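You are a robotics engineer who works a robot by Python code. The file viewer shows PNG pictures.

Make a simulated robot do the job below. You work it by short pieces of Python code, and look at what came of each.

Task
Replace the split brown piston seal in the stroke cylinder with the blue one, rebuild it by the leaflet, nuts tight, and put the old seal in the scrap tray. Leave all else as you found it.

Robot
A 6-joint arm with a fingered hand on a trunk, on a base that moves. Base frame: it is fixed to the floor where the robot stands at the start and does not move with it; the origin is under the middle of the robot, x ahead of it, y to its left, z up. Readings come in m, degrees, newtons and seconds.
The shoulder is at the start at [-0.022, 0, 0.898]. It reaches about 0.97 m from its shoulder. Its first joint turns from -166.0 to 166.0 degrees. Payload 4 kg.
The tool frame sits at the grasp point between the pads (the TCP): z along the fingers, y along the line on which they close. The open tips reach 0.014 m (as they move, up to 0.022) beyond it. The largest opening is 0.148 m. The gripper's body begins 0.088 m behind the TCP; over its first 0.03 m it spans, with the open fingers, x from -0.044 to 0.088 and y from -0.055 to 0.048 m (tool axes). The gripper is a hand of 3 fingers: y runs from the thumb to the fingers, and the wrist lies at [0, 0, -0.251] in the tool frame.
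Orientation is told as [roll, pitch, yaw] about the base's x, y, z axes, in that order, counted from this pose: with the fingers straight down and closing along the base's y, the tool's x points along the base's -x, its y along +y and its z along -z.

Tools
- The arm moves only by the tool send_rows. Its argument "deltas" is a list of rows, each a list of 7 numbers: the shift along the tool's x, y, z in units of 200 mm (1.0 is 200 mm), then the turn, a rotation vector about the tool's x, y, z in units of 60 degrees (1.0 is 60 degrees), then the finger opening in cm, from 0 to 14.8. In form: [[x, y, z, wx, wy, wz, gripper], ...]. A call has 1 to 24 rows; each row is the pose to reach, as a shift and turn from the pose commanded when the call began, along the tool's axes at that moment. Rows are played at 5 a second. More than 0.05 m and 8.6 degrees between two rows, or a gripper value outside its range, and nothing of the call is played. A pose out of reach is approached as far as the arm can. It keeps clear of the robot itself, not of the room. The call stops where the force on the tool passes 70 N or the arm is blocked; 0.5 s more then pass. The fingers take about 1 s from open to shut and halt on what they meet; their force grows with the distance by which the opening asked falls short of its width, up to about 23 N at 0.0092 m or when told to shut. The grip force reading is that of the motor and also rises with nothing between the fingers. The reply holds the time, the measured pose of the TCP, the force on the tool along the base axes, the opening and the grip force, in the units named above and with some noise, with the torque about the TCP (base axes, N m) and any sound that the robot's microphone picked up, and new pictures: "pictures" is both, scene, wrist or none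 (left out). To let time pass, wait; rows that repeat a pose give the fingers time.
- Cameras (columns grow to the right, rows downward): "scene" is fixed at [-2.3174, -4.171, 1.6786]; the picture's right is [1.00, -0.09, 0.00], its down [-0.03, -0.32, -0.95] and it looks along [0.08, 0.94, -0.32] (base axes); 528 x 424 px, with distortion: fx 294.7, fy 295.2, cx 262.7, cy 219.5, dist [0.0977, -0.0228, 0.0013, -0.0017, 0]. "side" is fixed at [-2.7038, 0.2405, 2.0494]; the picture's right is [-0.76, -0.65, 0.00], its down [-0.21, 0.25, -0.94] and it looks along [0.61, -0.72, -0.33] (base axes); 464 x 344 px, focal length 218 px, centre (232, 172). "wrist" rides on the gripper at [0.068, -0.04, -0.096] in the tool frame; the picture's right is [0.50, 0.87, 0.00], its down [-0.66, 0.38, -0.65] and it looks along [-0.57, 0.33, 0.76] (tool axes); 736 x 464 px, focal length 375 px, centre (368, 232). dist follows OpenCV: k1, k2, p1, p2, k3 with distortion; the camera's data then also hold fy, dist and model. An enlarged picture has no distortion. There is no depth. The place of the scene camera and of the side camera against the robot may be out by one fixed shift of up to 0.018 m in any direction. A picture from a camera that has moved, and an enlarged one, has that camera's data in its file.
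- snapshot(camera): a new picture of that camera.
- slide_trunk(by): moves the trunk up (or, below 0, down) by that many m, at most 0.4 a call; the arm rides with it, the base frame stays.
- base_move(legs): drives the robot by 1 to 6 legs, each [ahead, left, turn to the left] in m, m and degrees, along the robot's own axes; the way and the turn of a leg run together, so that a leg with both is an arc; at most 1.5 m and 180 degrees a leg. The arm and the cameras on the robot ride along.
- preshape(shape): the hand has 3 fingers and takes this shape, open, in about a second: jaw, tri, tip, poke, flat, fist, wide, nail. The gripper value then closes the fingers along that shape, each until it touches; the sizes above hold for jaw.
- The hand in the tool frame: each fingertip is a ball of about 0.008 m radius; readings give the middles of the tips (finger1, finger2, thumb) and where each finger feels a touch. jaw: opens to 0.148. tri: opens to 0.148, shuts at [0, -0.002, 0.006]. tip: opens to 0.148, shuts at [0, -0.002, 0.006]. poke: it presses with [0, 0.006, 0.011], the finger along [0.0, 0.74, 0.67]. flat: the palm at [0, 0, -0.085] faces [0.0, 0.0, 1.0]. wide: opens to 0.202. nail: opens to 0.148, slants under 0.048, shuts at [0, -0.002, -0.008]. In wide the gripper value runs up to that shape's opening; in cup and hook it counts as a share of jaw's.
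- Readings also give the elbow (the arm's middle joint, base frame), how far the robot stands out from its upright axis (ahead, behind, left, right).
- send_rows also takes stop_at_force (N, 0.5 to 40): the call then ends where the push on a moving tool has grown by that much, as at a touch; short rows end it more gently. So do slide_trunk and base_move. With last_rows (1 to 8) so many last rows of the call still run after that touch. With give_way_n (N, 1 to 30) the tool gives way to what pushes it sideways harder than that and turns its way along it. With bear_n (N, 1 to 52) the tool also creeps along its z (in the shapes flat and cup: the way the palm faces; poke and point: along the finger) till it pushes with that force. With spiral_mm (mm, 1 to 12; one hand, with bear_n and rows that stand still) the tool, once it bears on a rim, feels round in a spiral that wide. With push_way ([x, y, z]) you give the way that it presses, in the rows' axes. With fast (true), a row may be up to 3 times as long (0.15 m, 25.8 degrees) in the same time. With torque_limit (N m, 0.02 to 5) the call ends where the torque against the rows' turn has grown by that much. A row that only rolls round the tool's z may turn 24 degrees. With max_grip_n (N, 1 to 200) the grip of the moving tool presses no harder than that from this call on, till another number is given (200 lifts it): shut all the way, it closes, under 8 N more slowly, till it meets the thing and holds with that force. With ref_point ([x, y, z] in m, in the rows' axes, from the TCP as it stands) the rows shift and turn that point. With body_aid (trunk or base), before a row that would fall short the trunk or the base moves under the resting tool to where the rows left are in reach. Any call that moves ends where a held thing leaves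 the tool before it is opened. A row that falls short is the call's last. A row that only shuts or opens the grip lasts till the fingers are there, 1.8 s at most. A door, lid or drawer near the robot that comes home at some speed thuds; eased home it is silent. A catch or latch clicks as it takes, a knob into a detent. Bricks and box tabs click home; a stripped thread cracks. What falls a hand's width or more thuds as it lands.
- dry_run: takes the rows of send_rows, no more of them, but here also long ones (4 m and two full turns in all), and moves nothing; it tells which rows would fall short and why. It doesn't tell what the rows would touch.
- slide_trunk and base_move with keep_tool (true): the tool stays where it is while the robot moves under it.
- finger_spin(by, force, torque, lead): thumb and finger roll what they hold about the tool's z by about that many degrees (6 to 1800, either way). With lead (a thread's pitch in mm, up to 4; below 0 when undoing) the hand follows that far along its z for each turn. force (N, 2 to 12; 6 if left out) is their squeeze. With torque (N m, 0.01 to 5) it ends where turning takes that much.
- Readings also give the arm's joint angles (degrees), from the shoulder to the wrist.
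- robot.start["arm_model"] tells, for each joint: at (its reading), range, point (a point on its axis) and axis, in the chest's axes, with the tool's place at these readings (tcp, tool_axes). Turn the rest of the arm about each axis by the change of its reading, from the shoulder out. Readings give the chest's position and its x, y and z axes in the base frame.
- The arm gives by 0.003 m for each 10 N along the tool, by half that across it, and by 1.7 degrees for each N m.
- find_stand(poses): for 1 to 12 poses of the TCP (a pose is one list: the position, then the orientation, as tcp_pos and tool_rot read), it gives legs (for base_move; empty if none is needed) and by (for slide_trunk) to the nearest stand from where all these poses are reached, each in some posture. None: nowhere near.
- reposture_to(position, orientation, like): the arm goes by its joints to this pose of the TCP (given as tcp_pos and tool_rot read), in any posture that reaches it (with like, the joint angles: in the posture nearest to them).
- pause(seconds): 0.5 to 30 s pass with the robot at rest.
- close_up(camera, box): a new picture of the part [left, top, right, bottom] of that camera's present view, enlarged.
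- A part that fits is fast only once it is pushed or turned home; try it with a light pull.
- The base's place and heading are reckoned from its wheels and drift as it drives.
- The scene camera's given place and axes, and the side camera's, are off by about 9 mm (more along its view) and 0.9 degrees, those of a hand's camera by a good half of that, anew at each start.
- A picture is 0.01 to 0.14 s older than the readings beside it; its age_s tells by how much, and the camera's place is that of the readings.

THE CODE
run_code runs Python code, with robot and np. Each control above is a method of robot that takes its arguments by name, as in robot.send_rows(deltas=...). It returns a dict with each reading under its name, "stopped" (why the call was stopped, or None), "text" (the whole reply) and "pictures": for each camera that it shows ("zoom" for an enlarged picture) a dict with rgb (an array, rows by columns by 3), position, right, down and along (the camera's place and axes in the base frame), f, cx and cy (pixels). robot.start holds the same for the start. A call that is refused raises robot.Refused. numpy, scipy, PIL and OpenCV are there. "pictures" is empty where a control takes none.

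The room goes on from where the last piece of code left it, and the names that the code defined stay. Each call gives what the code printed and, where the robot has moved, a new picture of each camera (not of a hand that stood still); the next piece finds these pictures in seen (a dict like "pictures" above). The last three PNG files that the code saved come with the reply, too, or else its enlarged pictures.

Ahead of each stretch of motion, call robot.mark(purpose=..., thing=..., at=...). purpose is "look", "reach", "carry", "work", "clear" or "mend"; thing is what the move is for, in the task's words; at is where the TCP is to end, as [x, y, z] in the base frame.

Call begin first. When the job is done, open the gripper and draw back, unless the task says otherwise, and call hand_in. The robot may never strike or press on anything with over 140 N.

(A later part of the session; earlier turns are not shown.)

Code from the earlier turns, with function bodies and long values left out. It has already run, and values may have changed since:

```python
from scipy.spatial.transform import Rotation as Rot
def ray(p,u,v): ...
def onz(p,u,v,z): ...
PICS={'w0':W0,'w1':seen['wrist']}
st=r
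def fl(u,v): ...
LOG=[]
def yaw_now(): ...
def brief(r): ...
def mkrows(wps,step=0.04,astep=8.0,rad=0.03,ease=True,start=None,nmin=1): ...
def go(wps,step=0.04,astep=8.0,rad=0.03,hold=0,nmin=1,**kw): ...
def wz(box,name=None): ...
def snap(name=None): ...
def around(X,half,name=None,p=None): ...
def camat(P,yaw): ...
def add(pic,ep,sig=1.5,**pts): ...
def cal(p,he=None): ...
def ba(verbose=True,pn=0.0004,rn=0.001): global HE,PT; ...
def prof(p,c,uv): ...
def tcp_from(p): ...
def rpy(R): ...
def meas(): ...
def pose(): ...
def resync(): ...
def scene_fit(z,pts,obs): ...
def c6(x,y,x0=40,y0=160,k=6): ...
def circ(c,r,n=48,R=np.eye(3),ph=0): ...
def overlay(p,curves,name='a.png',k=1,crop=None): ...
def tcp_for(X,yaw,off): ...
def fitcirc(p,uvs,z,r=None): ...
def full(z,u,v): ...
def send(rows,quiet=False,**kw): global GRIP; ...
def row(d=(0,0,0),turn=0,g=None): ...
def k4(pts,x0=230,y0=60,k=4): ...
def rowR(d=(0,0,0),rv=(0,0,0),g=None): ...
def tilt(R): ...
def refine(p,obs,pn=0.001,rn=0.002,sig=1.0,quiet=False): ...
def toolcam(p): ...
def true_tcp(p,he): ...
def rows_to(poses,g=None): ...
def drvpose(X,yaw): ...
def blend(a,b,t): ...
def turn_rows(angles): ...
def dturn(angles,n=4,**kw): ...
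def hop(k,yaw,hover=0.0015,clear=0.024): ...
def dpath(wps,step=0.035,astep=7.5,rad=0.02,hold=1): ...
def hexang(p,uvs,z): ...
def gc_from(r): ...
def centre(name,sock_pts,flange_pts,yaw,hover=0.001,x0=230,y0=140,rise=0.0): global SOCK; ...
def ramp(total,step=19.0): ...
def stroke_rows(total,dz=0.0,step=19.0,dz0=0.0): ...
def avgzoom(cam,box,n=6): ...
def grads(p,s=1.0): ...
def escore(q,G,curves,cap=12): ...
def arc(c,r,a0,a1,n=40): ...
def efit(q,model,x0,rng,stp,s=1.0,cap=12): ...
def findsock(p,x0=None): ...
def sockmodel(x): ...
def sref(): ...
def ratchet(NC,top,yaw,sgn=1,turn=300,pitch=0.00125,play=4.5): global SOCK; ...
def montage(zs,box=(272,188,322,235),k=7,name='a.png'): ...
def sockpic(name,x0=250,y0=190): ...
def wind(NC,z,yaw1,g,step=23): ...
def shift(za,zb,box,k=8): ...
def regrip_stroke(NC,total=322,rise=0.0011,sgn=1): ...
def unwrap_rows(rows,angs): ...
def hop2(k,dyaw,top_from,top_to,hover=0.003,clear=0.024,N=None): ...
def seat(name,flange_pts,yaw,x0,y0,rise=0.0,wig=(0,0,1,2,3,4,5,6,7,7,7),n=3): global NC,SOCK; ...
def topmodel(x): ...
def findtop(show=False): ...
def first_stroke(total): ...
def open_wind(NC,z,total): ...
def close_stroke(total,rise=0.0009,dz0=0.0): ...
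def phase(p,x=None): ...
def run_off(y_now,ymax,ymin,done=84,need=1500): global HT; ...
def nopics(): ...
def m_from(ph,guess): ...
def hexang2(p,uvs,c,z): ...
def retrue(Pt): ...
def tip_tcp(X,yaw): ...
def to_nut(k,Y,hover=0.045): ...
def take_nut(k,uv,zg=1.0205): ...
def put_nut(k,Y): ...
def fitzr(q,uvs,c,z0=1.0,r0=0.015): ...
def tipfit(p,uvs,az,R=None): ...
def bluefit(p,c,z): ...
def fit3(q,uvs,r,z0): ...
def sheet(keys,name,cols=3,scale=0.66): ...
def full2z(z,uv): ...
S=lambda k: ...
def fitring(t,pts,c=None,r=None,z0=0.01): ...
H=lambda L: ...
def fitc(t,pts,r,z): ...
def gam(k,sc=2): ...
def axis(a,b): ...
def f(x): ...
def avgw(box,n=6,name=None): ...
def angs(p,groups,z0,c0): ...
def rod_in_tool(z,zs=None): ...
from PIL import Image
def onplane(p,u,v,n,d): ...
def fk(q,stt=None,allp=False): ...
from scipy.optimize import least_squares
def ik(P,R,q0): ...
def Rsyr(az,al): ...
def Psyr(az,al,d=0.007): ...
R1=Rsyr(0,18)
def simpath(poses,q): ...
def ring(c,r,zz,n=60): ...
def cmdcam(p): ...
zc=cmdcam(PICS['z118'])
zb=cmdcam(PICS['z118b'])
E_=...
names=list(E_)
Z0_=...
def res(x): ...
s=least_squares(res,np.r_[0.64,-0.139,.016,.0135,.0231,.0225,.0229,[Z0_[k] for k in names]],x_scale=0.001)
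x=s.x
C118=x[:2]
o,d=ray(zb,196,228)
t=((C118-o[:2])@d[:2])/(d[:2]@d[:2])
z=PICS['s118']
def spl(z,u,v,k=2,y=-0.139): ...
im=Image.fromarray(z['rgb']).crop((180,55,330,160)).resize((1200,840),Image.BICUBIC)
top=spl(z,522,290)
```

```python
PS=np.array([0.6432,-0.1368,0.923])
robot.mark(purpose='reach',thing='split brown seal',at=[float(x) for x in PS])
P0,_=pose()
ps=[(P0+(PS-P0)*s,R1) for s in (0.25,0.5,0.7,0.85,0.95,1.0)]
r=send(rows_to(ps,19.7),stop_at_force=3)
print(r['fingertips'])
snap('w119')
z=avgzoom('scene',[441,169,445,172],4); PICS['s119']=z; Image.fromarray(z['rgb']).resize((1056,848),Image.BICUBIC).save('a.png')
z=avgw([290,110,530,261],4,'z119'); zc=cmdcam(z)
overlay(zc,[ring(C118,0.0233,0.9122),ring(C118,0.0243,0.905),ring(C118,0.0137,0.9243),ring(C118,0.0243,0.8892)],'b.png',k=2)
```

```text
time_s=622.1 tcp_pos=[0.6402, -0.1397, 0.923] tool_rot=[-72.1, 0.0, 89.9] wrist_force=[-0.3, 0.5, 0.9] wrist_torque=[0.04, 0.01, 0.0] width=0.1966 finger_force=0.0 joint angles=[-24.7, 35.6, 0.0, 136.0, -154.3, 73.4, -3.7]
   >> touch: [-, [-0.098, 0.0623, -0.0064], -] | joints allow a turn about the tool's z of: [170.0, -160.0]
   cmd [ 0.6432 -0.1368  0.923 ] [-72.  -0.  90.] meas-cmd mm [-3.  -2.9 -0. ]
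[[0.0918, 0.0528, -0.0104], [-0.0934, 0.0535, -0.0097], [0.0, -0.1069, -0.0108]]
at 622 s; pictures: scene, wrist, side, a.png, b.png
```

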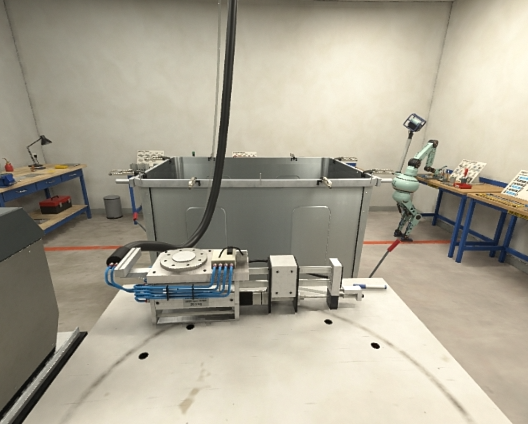

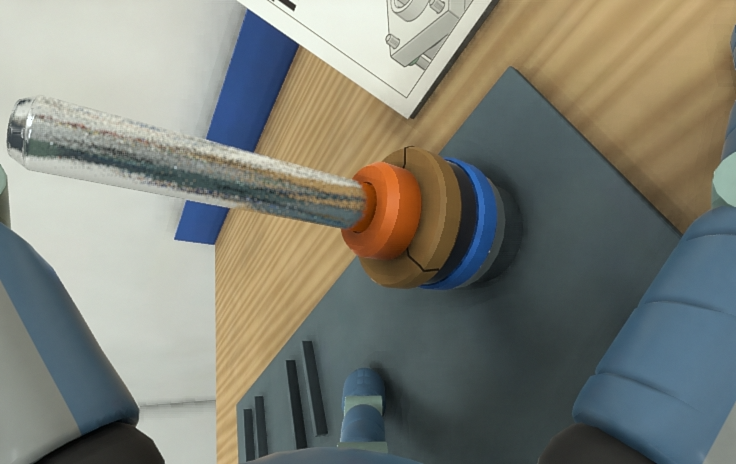

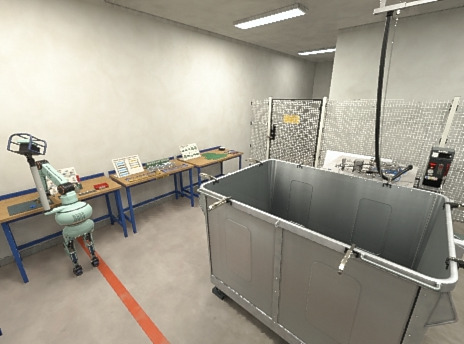

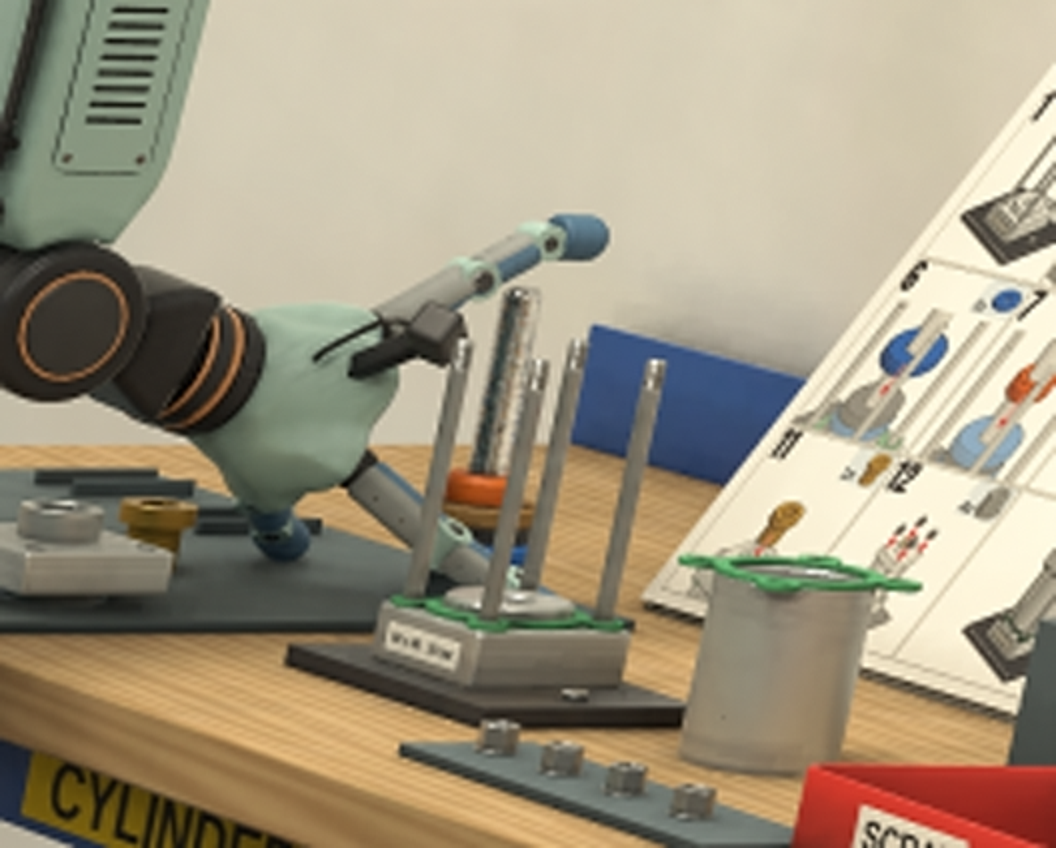

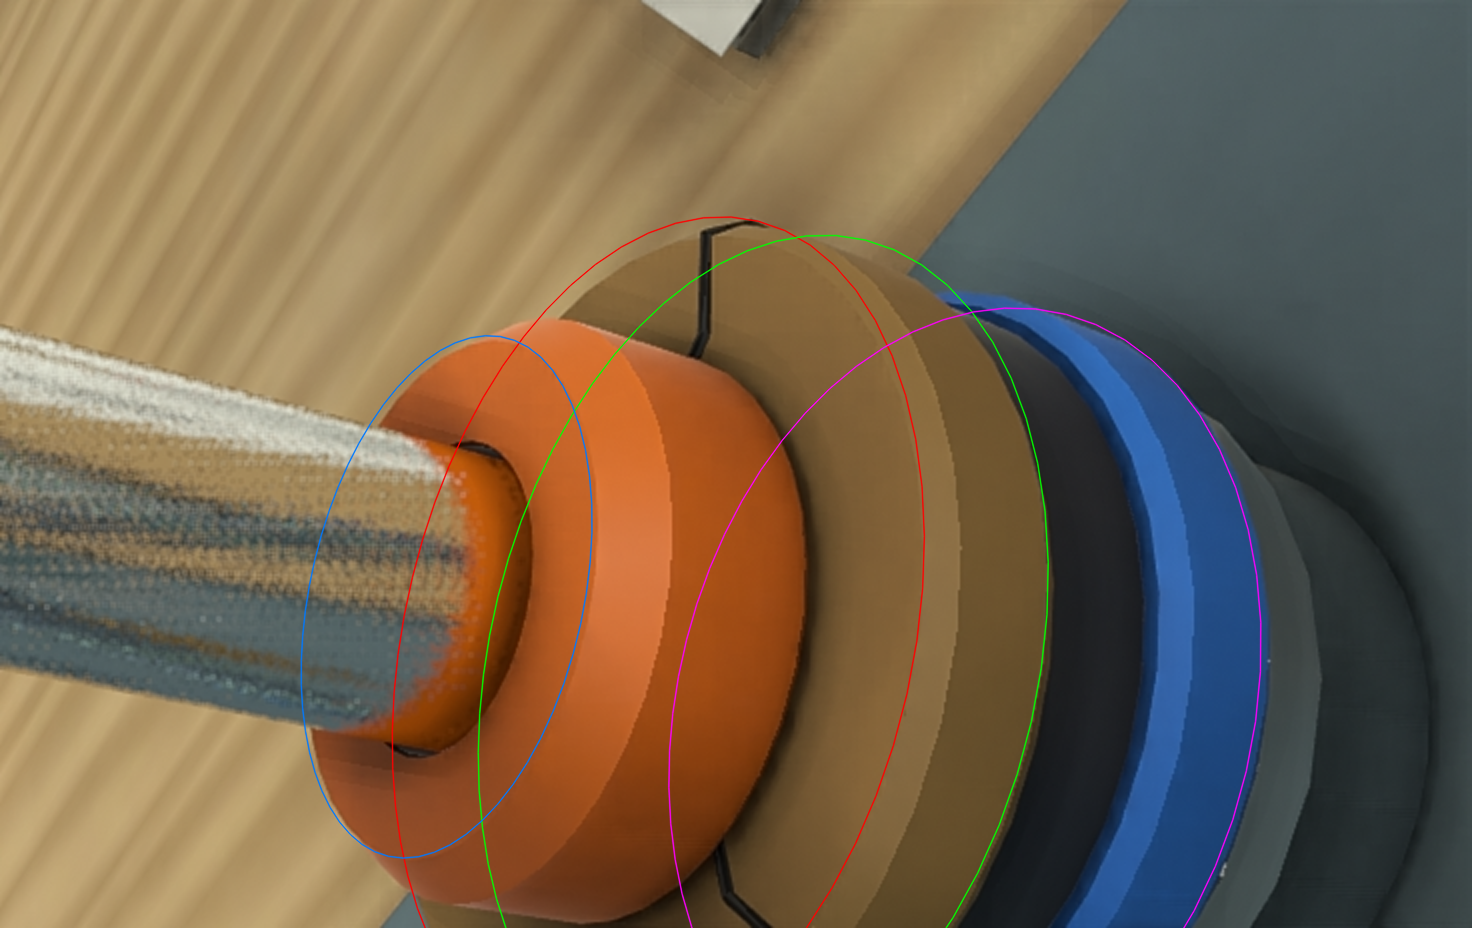

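```python
robot.mark(purpose='work',thing='split brown seal',at=[float(x) for x in PS])
r=send([row(g=18.8),row(g=17.6),row(g=16.4)],max_grip_n=8)
print(r['text'])
snap('w120')
z=avgzoom('scene',[441,169,445,172],4); PICS['s120']=z; Image.fromarray(z['rgb']).resize((1056,848),Image.BICUBIC).save('a.png')
```

```text
time_s=624.4 tcp_pos=[0.6381, -0.1392, 0.9284] tool_rot=[-72.8, 0.0, 89.9] wrist_force=[-2.7, 0.2, 13.6] wrist_torque=[0.04, -0.06, 0.04] width=0.164 finger_force=0.1 joint angles=[-24.8, 35.1, 0.0, 136.2, -154.1, 73.7, -3.8]
   >> mean force: [-0.73, 0.17, 3.84] | touch: [-, -, [0.0003, -0.0743, -0.0307]] | joints allow a turn about the tool's z of: [170.0, -160.0]
   cmd [ 0.6432 -0.1368  0.923 ] [-72.  -0.  90.] meas-cmd mm [-5.1 -2.4  5.4]
time_s: 624.4
tcp_pos: [0.6381, -0.1392, 0.9284]
tool_rot: [-72.8, 0.0, 89.9]
wrist_force: [-2.7, 0.2, 13.6]
mean force: [-0.73, 0.17, 3.84]
wrist_torque: [0.04, -0.06, 0.04]
width: 0.164
finger_force: 0.1
shape: wide
fingertips: [[0.0779, 0.0448, 0.001], [-0.0775, 0.0447, 0.001], [-0.0004, -0.0931, 0.0]]
touch: [-, -, [0.0003, -0.0743, -0.0307]]
joint angles: [-24.8, 35.1, 0.0, 136.2, -154.1, 73.7, -3.8]
elbow: [0.3727, -0.1748, 1.3451]
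joints allow a turn about the tool's z of: [170.0, -160.0]
trunk travel left (down, up): [-0.251, 0.066]
robot x, y, heading: [0.1382, -0.2801, 0.3]
stands out: [0.537, 0.293, 0.365, 0.26]
chest position: [0.0767, -0.2803, 1.1033]
chest axes: [[0.9883, 0.0029, -0.1522], [-0.0029, 1.0, 0.0002], [0.1522, 0.0002, 0.9883]]
at 624 s; pictures: scene, wrist, side, a.png
```

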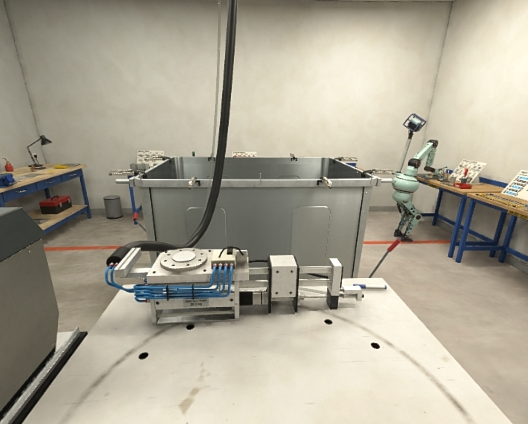

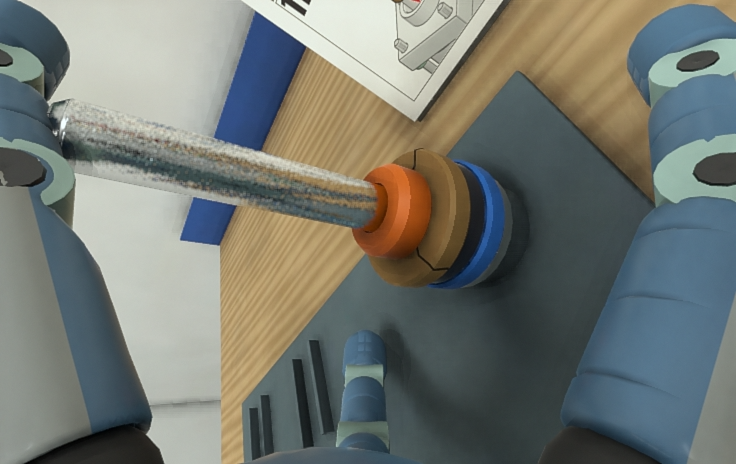

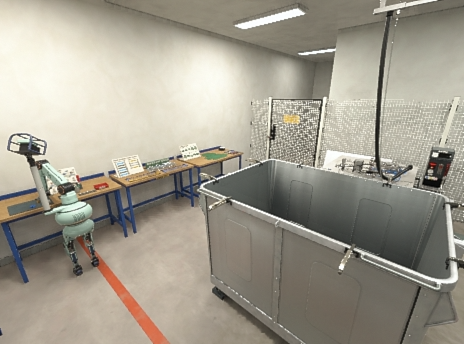

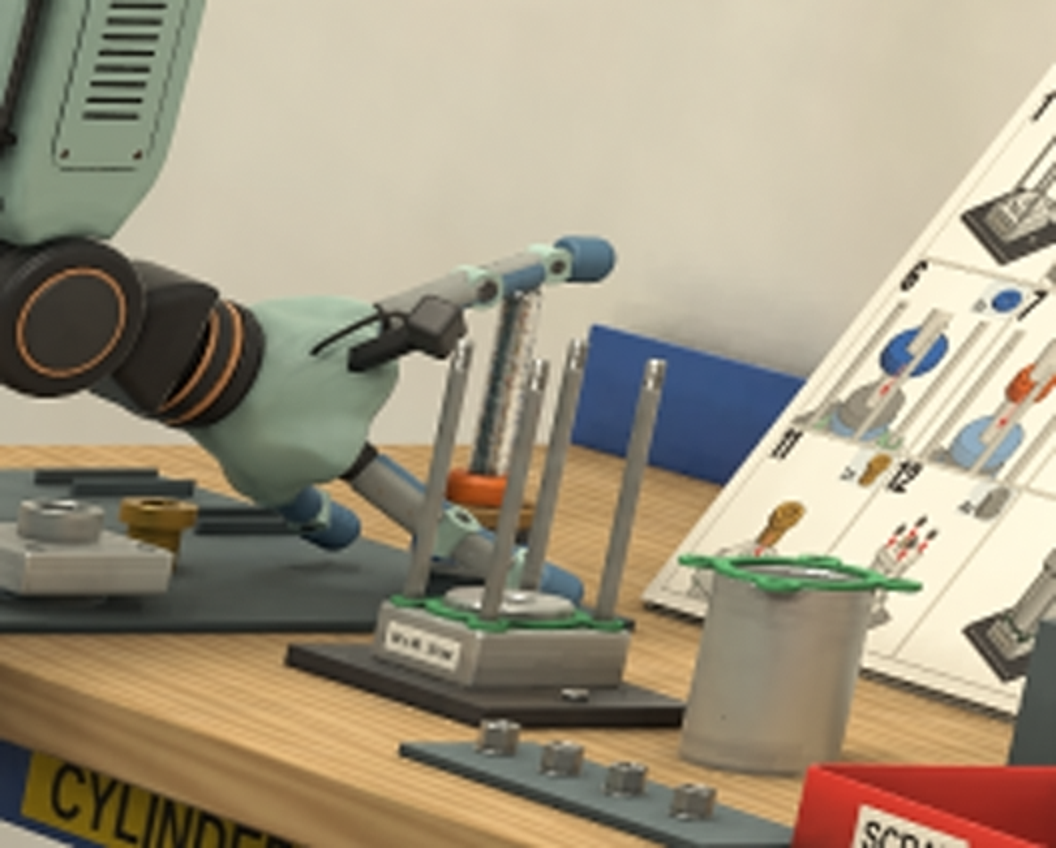

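```python
r=send([row(g=15.6),row(g=15.0),row(g=15.0),row(g=15.0)],max_grip_n=8)
print(r['fingertips'])
```

```text
time_s=626.1 tcp_pos=[0.6383, -0.1383, 0.9319] tool_rot=[-72.9, -0.2, 89.9] wrist_force=[-2.5, -0.7, 24.1] wrist_torque=[-0.01, -0.02, 0.03] width=0.1512 finger_force=0.1 joint angles=[-24.9, 34.7, 0.0, 136.3, -154.0, 73.6, -3.7]
   >> mean force: [-1.56, 0.18, 14.54] | touch: [-, -, [-0.0004, -0.0709, -0.0293]] | joints allow a turn about the tool's z of: [170.0, -160.0]
   cmd [ 0.6432 -0.1368  0.923 ] [-72.  -0.  90.] meas-cmd mm [-4.9 -1.5  8.9]
[[0.0716, 0.0417, 0.0056], [-0.0717, 0.0422, 0.0048], [0.0, -0.0893, 0.0029]]
at 626 s; pictures: scene, wrist, side
```

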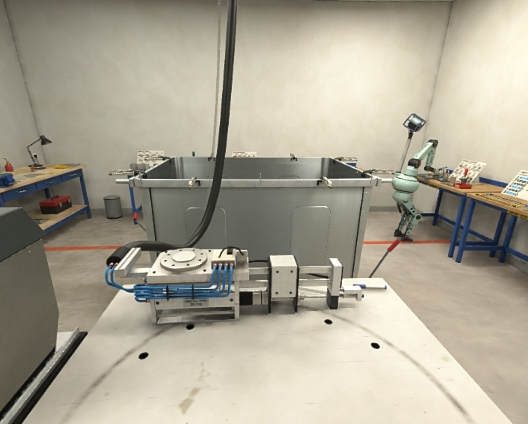

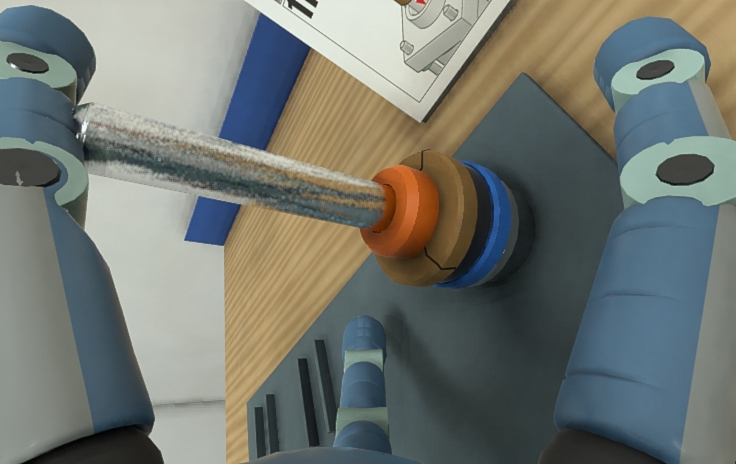

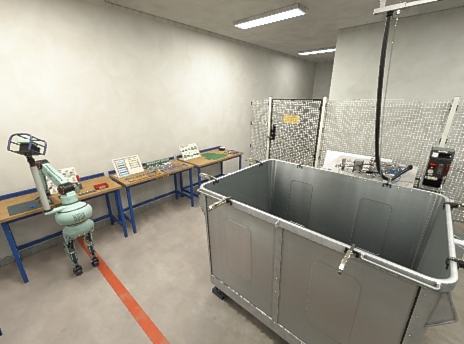

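```python
r=send([row(g=14.4),row(g=13.9),row(g=13.9),row(g=13.9)],max_grip_n=8)
print(r['fingertips'])
```

```text
time_s=632.5 tcp_pos=[0.6389, -0.1388, 0.9294] tool_rot=[-72.7, -0.3, 89.9] wrist_force=[-1.5, 1.2, 18.3] wrist_torque=[-0.02, 0.05, 0.01] width=0.1481 finger_force=5.2 joint angles=[-24.8, 34.8, 0.0, 136.2, -154.1, 73.4, -3.8]
   >> mean force: [-1.11, -0.02, 18.46] | touch: [-, -, [0.0005, -0.073, -0.031]] | joints allow a turn about the tool's z of: [170.0, -160.0]
   cmd [ 0.6432 -0.1368  0.923 ] [-72.  -0.  90.] meas-cmd mm [-4.3 -2.   6.4]
[[0.0646, 0.0372, 0.0082], [-0.064, 0.0374, 0.0085], [0.0004, -0.0889, 0.0017]]
at 633 s; pictures: scene, wrist, side
```

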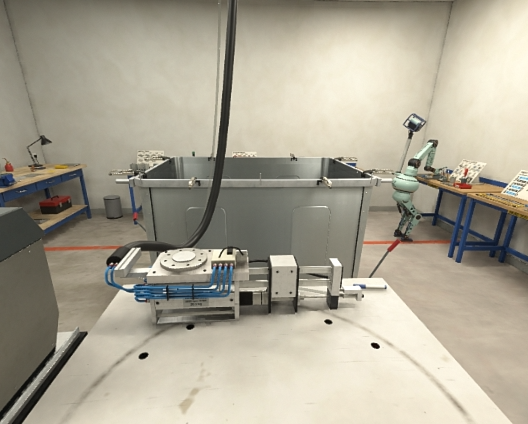

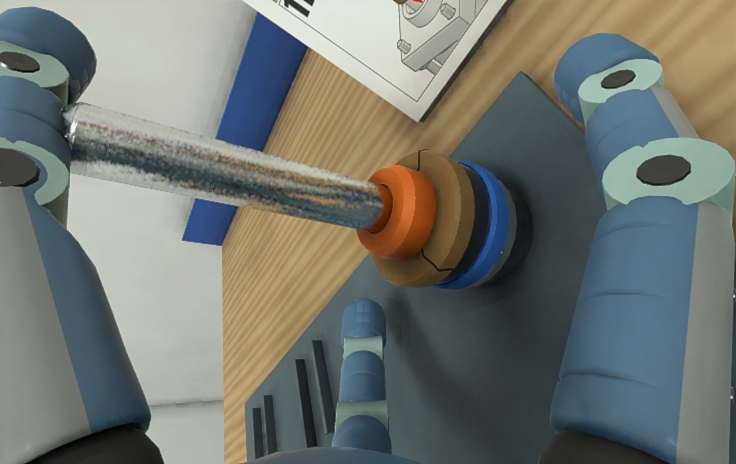

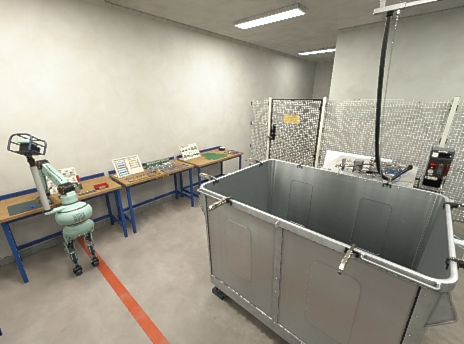

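```python
r=send([row(g=12.5),row(g=11.0),row(g=10.0),row(g=10.0)],max_grip_n=8)
print(r['fingertips'])
```

```text
time_s=649.9 tcp_pos=[0.6389, -0.1388, 0.9294] tool_rot=[-72.7, -0.3, 89.9] wrist_force=[-1.2, -0.7, 17.0] wrist_torque=[0.0, 0.07, -0.05] width=0.1481 finger_force=4.8 joint angles=[-24.8, 34.8, 0.0, 136.2, -154.1, 73.4, -3.8]
   >> mean force: [-1.02, 0.1, 17.97] | touch: [-, -, [0.0005, -0.0732, -0.0311]] | joints allow a turn about the tool's z of: [170.0, -160.0]
   cmd [ 0.6432 -0.1368  0.923 ] [-72.  -0.  90.] meas-cmd mm [-4.3 -2.   6.4]
[[0.0646, 0.0372, 0.0082], [-0.064, 0.0374, 0.0085], [0.0004, -0.0889, 0.0017]]
at 650 s; pictures: scene, wrist, side
```

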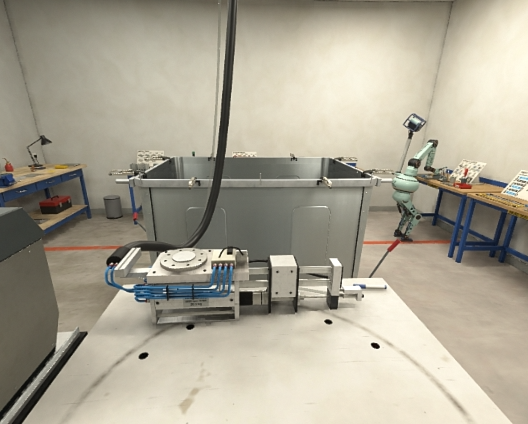

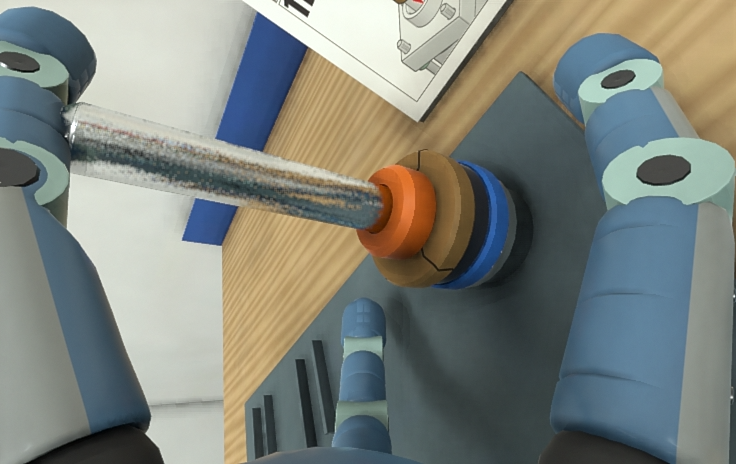

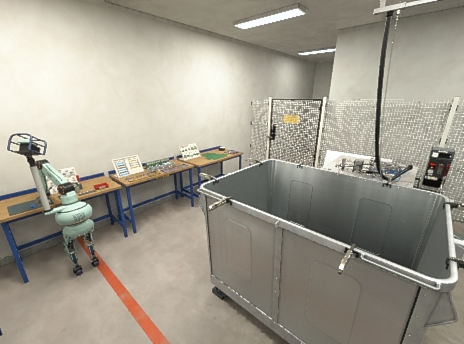

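```python
r=send([row(g=12.0)],max_grip_n=200)
print(r['fingertips'])
```

```text
time_s=656.0 tcp_pos=[0.6416, -0.1384, 0.9389] tool_rot=[-73.1, -0.3, 89.8] wrist_force=[2.7, -0.1, 13.8] wrist_torque=[-0.02, 0.23, -0.02] width=0.1197 finger_force=0.1 joint angles=[-24.9, 33.4, 0.0, 136.5, -153.9, 72.8, -4.2]
   >> mean force: [1.91, -0.11, 12.95] | touch: [-, -, [-0.0004, -0.0661, -0.0216]] | joints allow a turn about the tool's z of: [170.0, -160.0]
   cmd [ 0.6432 -0.1368  0.923 ] [-72.  -0.  90.] meas-cmd mm [-1.6 -1.6 15.9]
[[0.0591, 0.0344, 0.0065], [-0.0586, 0.0339, 0.0061], [0.0006, -0.0675, 0.0046]]
at 656 s; pictures: scene, wrist, side
```

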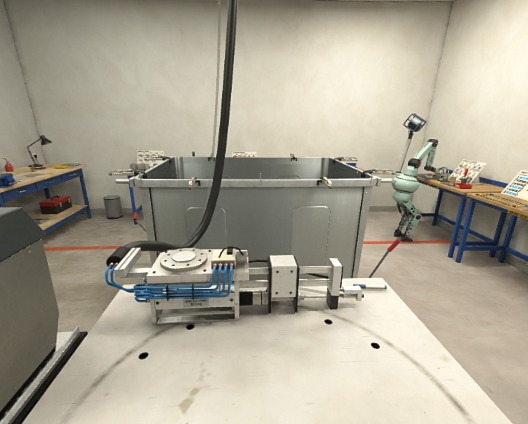

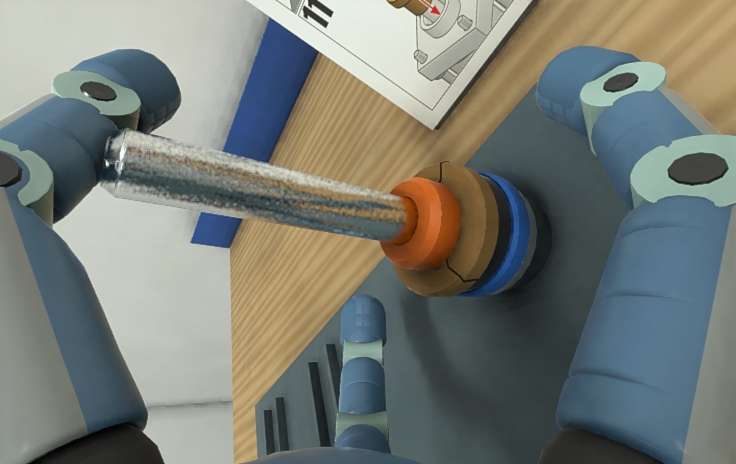

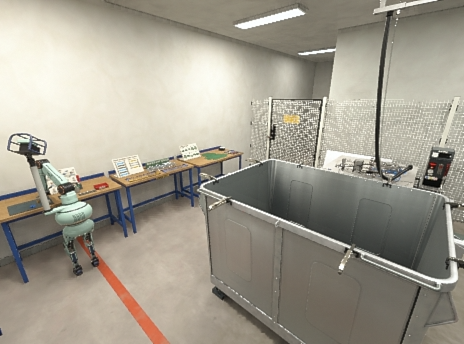

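```python
print(LOG[-1]['text'])
z=avgzoom('scene',[441,169,445,172],4); PICS['s121']=z; Image.fromarray(z['rgb']).resize((1056,848),Image.BICUBIC).save('a.png')
z=avgw([340,130,580,281],4,'z121'); zc=cal(z)
off=np.array([-0.003,-0.0029,-0.0005])
C_=C118+off[:2]
overlay(zc,[ring(C_,0.0233,0.9122+off[2]),ring(C_,0.0243,0.905+off[2]),ring(C_,0.0137,0.9243+off[2]),ring(C_,0.0243,0.8892+off[2])],'b.png',k=2)
```

```text
time_s: 656.0
tcp_pos: [0.6416, -0.1384, 0.9389]
tool_rot: [-73.1, -0.3, 89.8]
wrist_force: [2.7, -0.1, 13.8]
mean force: [1.91, -0.11, 12.95]
wrist_torque: [-0.02, 0.23, -0.02]
width: 0.1197
finger_force: 0.1
shape: wide
fingertips: [[0.0591, 0.0344, 0.0065], [-0.0586, 0.0339, 0.0061], [0.0006, -0.0675, 0.0046]]
touch: [-, -, [-0.0004, -0.0661, -0.0216]]
joint angles: [-24.9, 33.4, 0.0, 136.5, -153.9, 72.8, -4.2]
elbow: [0.364, -0.1814, 1.3529]
joints allow a turn about the tool's z of: [170.0, -160.0]
trunk travel left (down, up): [-0.251, 0.066]
robot x, y, heading: [0.1382, -0.2801, 0.3]
stands out: [0.539, 0.292, 0.365, 0.26]
chest position: [0.0775, -0.2794, 1.1033]
chest axes: [[0.9883, 0.0029, -0.1528], [-0.0029, 1.0, 0.0002], [0.1528, 0.0002, 0.9883]]
at 656 s; pictures: a.png, b.png
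```

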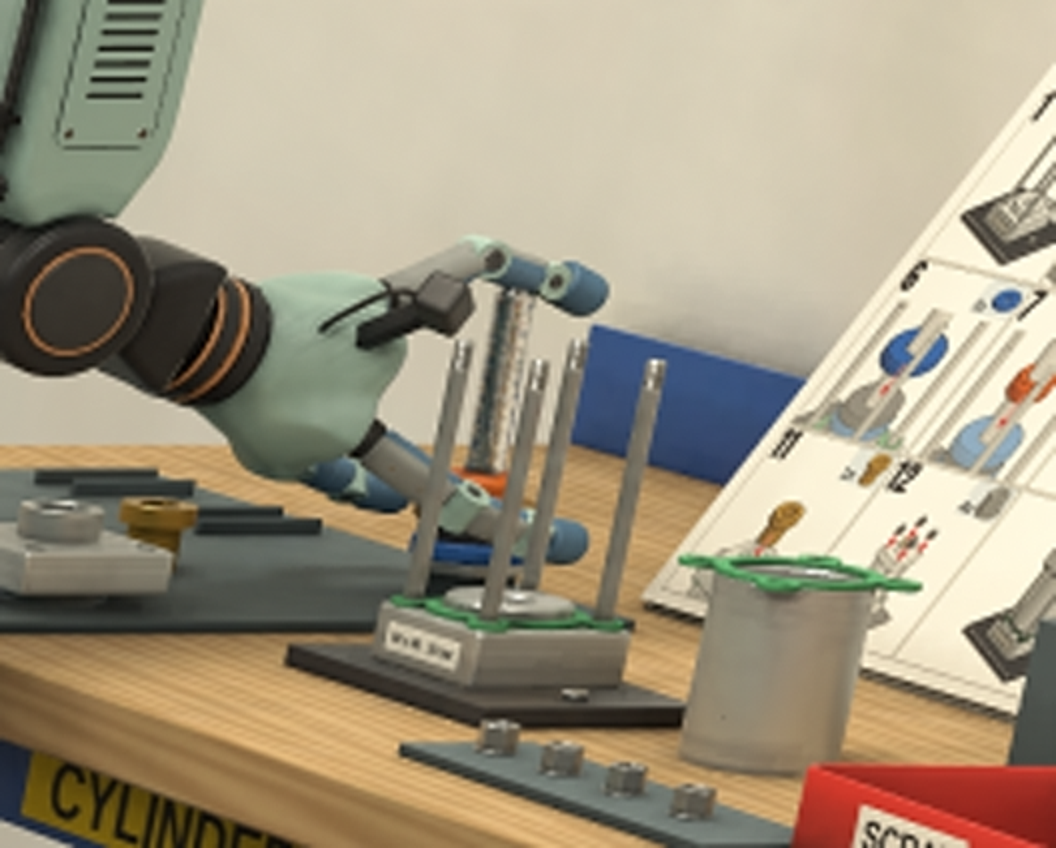

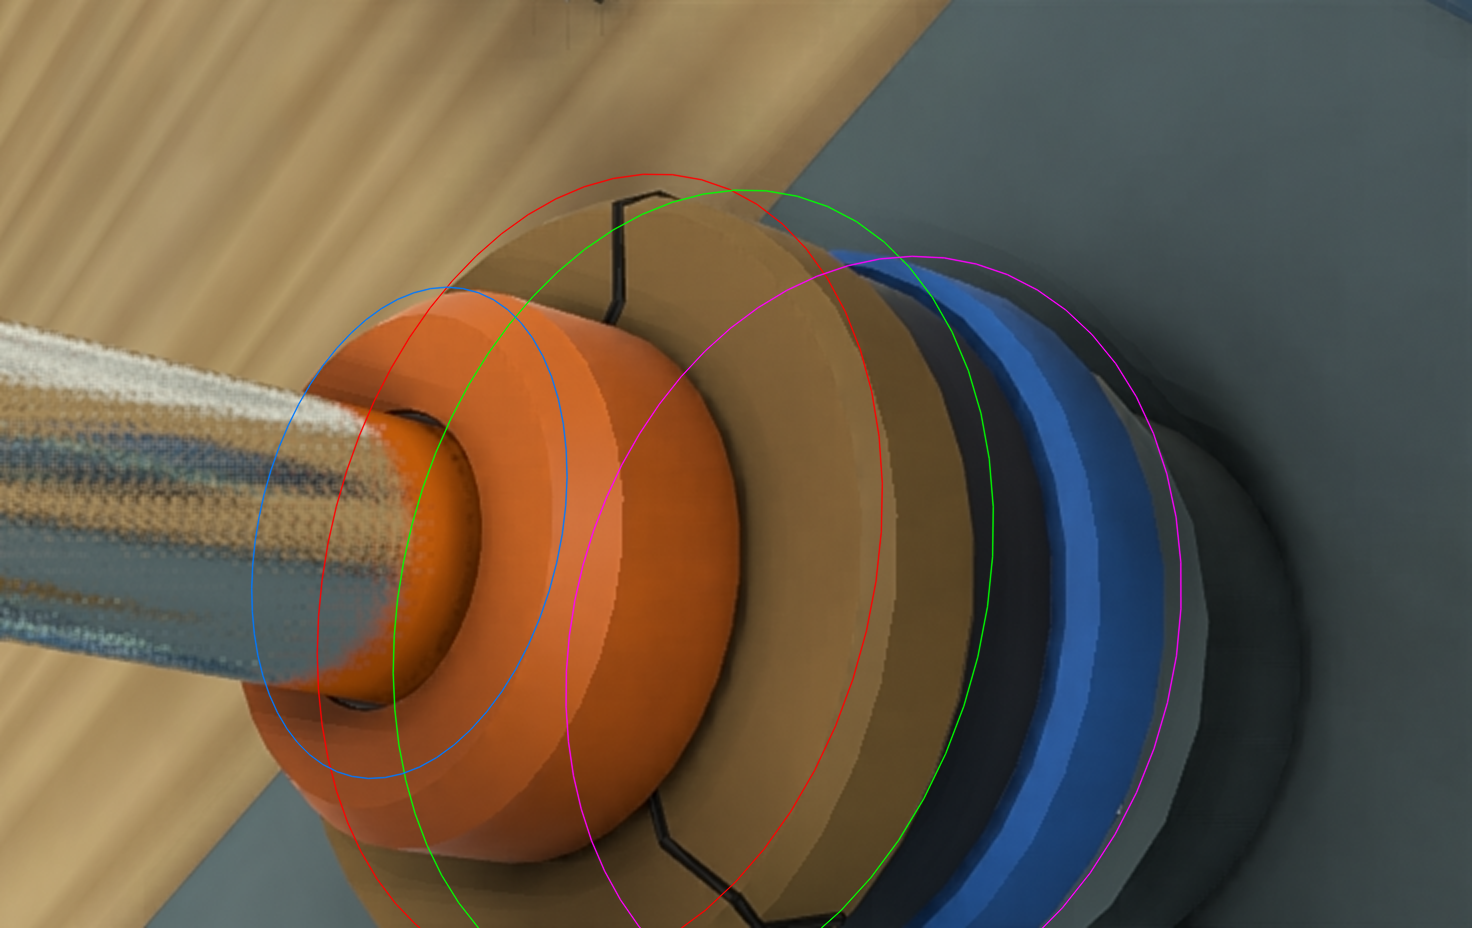

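```python
robot.mark(purpose='reach',thing='split brown seal',at=[0.643,-0.121,0.951])
r=send([row((0,0,0.006),g=12.2),row((0,0,0.013),g=12.5),row((0,0,0.019),g=12.6),row((0,0,0.019),g=12.6)])
print(r['fingertips'])
z=avgzoom('scene',[441,169,445,172],4); PICS['s122']=z; Image.fromarray(z['rgb']).resize((1056,848),Image.BICUBIC).save('a.png')
```

```text
time_s=657.3 tcp_pos=[0.6406, -0.1374, 0.9445] tool_rot=[-72.6, -0.4, 89.9] wrist_force=[1.5, -0.1, 4.3] wrist_torque=[0.01, 0.05, 0.01] width=0.1251 finger_force=0.0 joint angles=[-25.1, 32.1, 0.0, 136.9, -153.6, 71.5, -4.5]
   >> touch: [-, -, [0.0002, -0.062, -0.0191]] | joints allow a turn about the tool's z of: [170.0, -160.0]
   cmd [ 0.6432 -0.1368  0.942 ] [-72.  -0.  90.] meas-cmd mm [-2.6 -0.6  2.5]
[[0.062, 0.0347, 0.0054], [-0.0609, 0.036, 0.0059], [-0.0001, -0.066, 0.0083]]
at 657 s; pictures: scene, wrist, side, a.png
```

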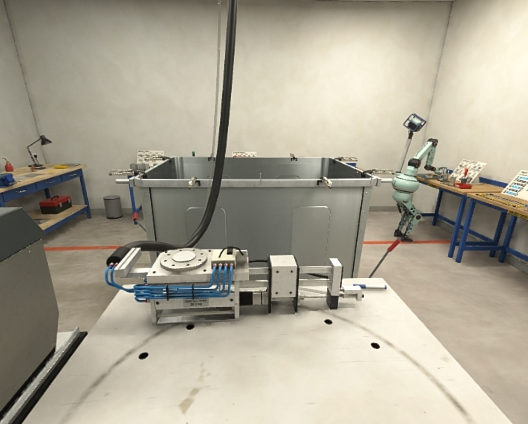

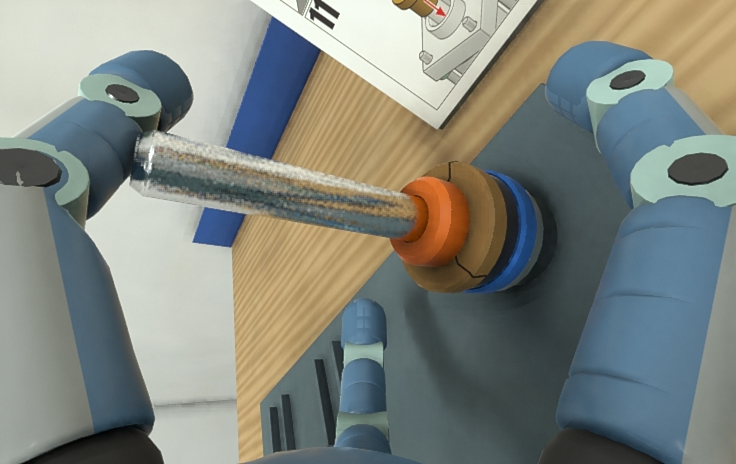

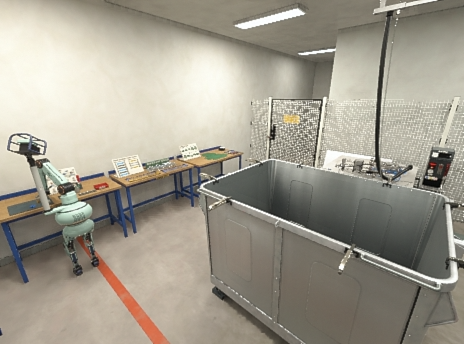

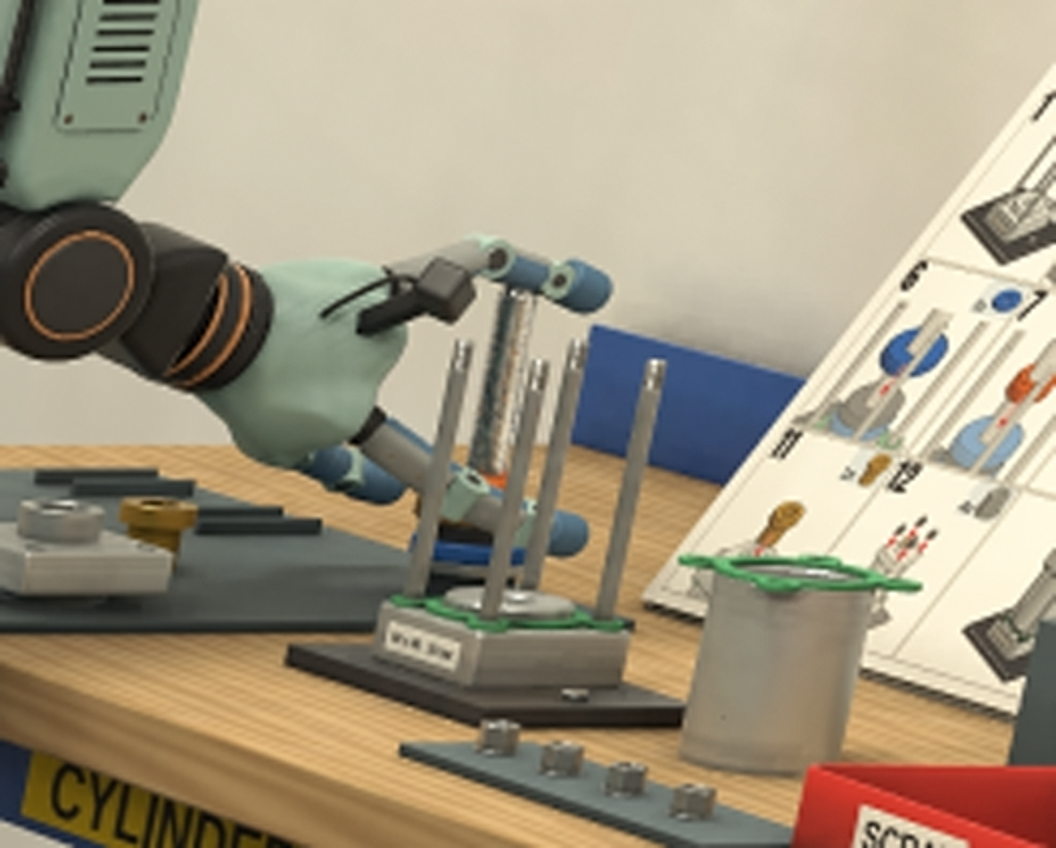

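```python
def Rone(al,ph): return Rsyr(0,al)@Rot.from_euler('z',ph,degrees=True).as_matrix()
RODC=np.array([0.6417,-0.1368])
def Pone(al,ph,rho=0.067,zb=0.9025,lat=0.0318): return np.r_[RODC[0],RODC[1]-lat,zb]-Rone(al,ph)@np.array([0.866*rho,0.5*rho,0.006])
R2=Rone(12,14.2); P2=Pone(12,14.2); print(P2,rpy(R2))
for X in [(0,-0.067,-0.010),(0,-0.065,-0.045),(0,-0.067,0.006),(0.058,0.0335,0.006),(-0.058,0.0335,0.006),(0.068,-0.04,-0.096),(0,0,-0.251)]: print(X,(P2+R2@np.array(X)).round(4))
q,e=ik(P2,R2,st['joint angles']); print(q.round(0),e)
from scipy.spatial.transform import Slerp
P0,R0=pose(); sl=Slerp([0,1],Rot.from_matrix([R0,R2])); TH=np.array([0,-0.067,-0.015])
ps=[]
for s,up in [(0.05,0.004),(0.3,0.005),(0.6,0.004),(0.85,0.002),(1,0.0),(1,0)]:
    R=sl(s).as_matrix(); c=(P0+R0@TH)*(1-s)+(P2+R2@TH)*s+[0,0,up]; ps.append((c-R@TH,R)); print(s,c.round(4),(c-R@TH+R@np.array([0.063,0.0365,0.006])).round(4))
r=send(rows_to(ps,13.0),stop_at_force=6)
print(r['fingertips'])
z=avgw([340,110,600,274],4,'z123'); zc=cmdcam(z)
overlay(zc,[ring(RODC,0.0233,0.9122),ring(RODC,0.0243,0.905),ring(RODC,0.0137,0.9243),ring(RODC,0.0243,0.8892)],'b.png',k=2)
```

```text
[ 0.6455 -0.1206  0.9494] [-77.6333 -13.8834  86.9885]
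(0, -0.067, -0.01) [ 0.6493 -0.137   1.015 ]
(0, -0.065, -0.045) [ 0.6146 -0.1365  1.0204]
(0, -0.067, 0.006) [ 0.6649 -0.137   1.0117]
(0.058, 0.0335, 0.006) [ 0.6417 -0.1686  0.9025]
(-0.058, 0.0335, 0.006) [ 0.6476 -0.0561  0.9303]
(0.068, -0.04, -0.096) [ 0.5562 -0.1963  0.991 ]
(0, 0, -0.251) [ 0.4    -0.1206  1.0016]
[ -27.   35.    0.  135. -152.   78.   10.] 2.4288242667092064e-08
0.05 [ 0.6494 -0.1368  1.0146] [ 0.6377 -0.1985  0.9089]
0.3 [ 0.6481 -0.1369  1.0171] [ 0.6383 -0.1919  0.9076]
0.6 [ 0.6465 -0.1369  1.0178] [ 0.6392 -0.1838  0.9044]
0.85 [ 0.6452 -0.137   1.0172] [ 0.6402 -0.1769  0.901 ]
1 [ 0.6444 -0.137   1.0161] [ 0.6408 -0.1727  0.8985]
1 [ 0.6444 -0.137   1.0161] [ 0.6408 -0.1727  0.8985]
time_s=658.7 tcp_pos=[0.6417, -0.1214, 0.9493] tool_rot=[-77.9, -13.8, 87.0] wrist_force=[-0.2, -0.3, 0.4] wrist_torque=[-0.01, 0.0, 0.01] width=0.1297 finger_force=0.0 joint angles=[-27.8, 35.7, 0.0, 135.4, -151.4, 79.2, 10.0]
   >> joints allow a turn about the tool's z of: [160.0, -180.0]
   cmd [ 0.6455 -0.1206  0.9494] [-77.63 -13.88  86.99] meas-cmd mm [-3.8 -0.8 -0.1]
[[0.0632, 0.0357, 0.0061], [-0.0627, 0.0371, 0.0059], [0.0001, -0.073, 0.0059]]
at 659 s; pictures: scene, wrist, side, b.png
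```

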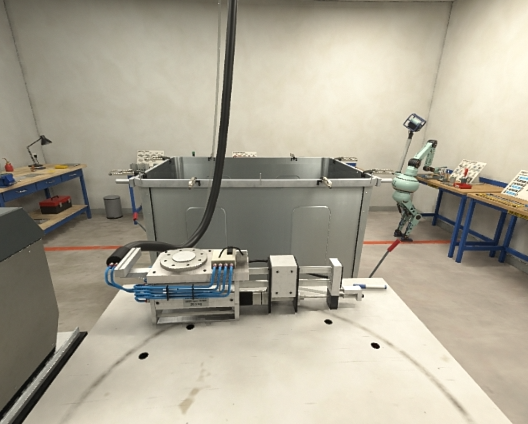

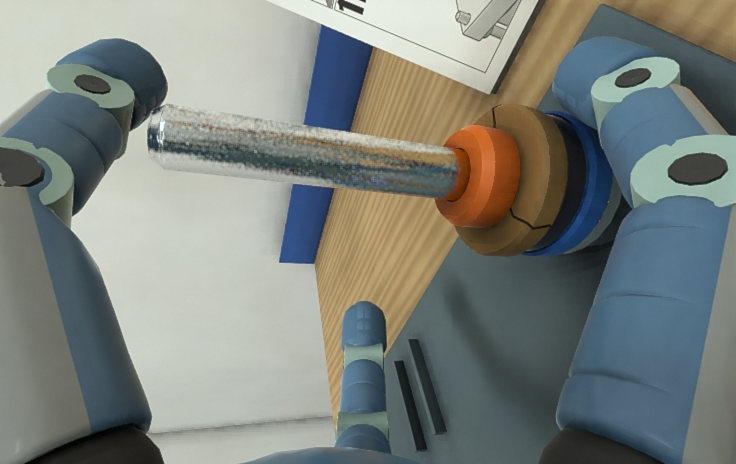

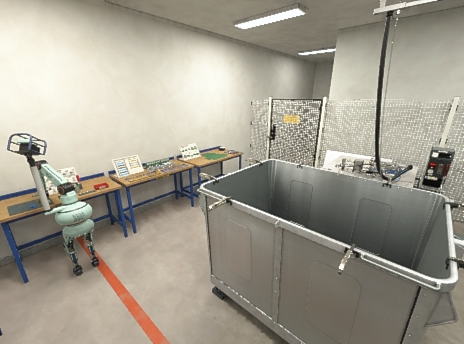

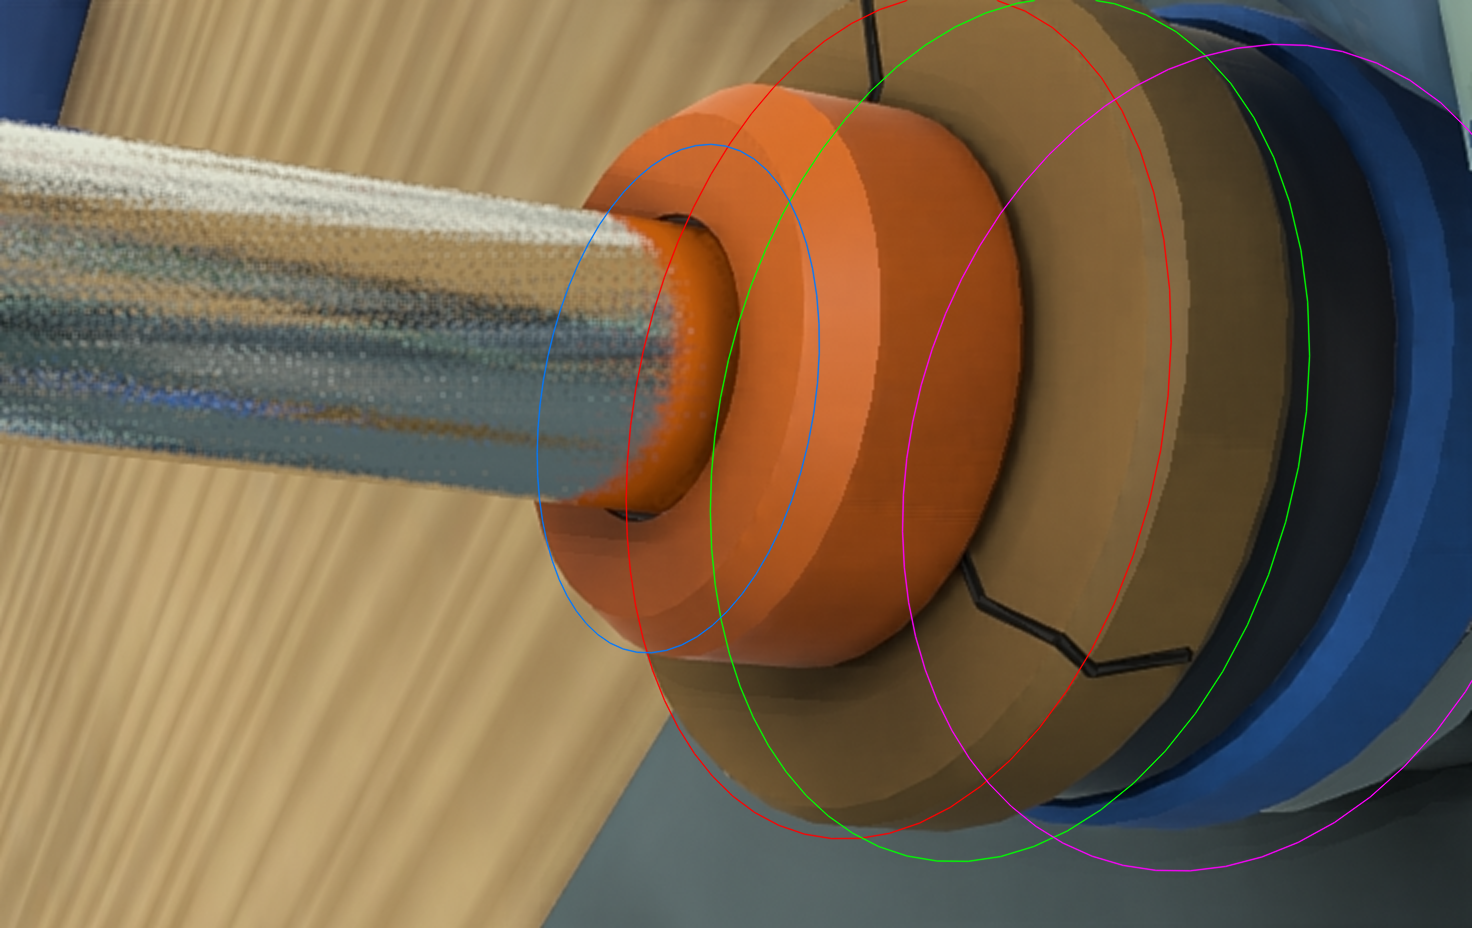

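```python
SHP={'btop':(.0137,.0121),'bch':(.0154,.0088),'bbot':(.0154,0),'stop':(.0233,0),'sch':(.0243,-.0012),'sbot':(.0243,-.0072),'pbot':(.0229,-.0152),'lch':(.0243,-.0172),'lbot':(.0243,-.023)}
def fitstack(zc,E,k=2,x0=(0.642,-0.137,0.912)):
    def res(x):
        o=[]
        for nme,pts in E.items():
            for u,v in pts:
                X=onz(zc,(u+.5)/k-.5,(v+.5)/k-.5,x[2]+SHP[nme][1]); o.append((np.linalg.norm(X[:2]-x[:2])-SHP[nme][0])*1000)
        return np.array(o)
    s=least_squares(res,x0,x_scale=0.001); return s.x,np.std(s.fun)
E={'btop':[(700,113),(770,160),(803,280),(795,400),(750,540),(700,600),(640,617)],'bch':[(800,100),(862,175),(880,310),(860,440),(800,570),(730,640)],
'bbot':[(940,122),(1000,190),(1022,330),(1000,480),(940,595),(850,660)],'sch':[(1130,40),(1175,170),(1188,330),(1165,490),(1095,668),(990,780)],'sbot':[(1240,85),(1283,210),(1290,370),(1255,540),(1190,680),(1080,790)]}
x,e=fitstack(zc,E); print(x.round(4),e)
zb=cmdcam(PICS.get('w123') or snap('w123'))
o,d=ray(zb,150,132); t=((x[:2]-o[:2])@d[:2])/(d[:2]@d[:2]); print('rod top',(o+d*t).round(4))
P,R=pose()
for rho in (0.073,0.067,0.064): print(rho,'f1 rel',((P+R@np.array([0.866*rho,0.5*rho,0.006])-x)*1000).round(1),'thumb rel',((P+R@np.array([0,-rho,-0.008])-x)*1000).round(1))
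```

```text
[ 0.6425 -0.138   0.9135] 0.2947275790533908
rod top [ 0.6431 -0.139   1.0077]
0.073 f1 rel [ -1.7 -34.9 -15.1] thumb rel [  9.9  -0.5 106.9]
0.067 f1 rel [ -0.8 -30.6 -11. ] thumb rel [  8.7   1.  101.2]
0.064 f1 rel [ -0.4 -28.4  -8.9] thumb rel [ 8.1  1.8 98.3]
at 659 s; pictures: none, as the robot has not moved
```

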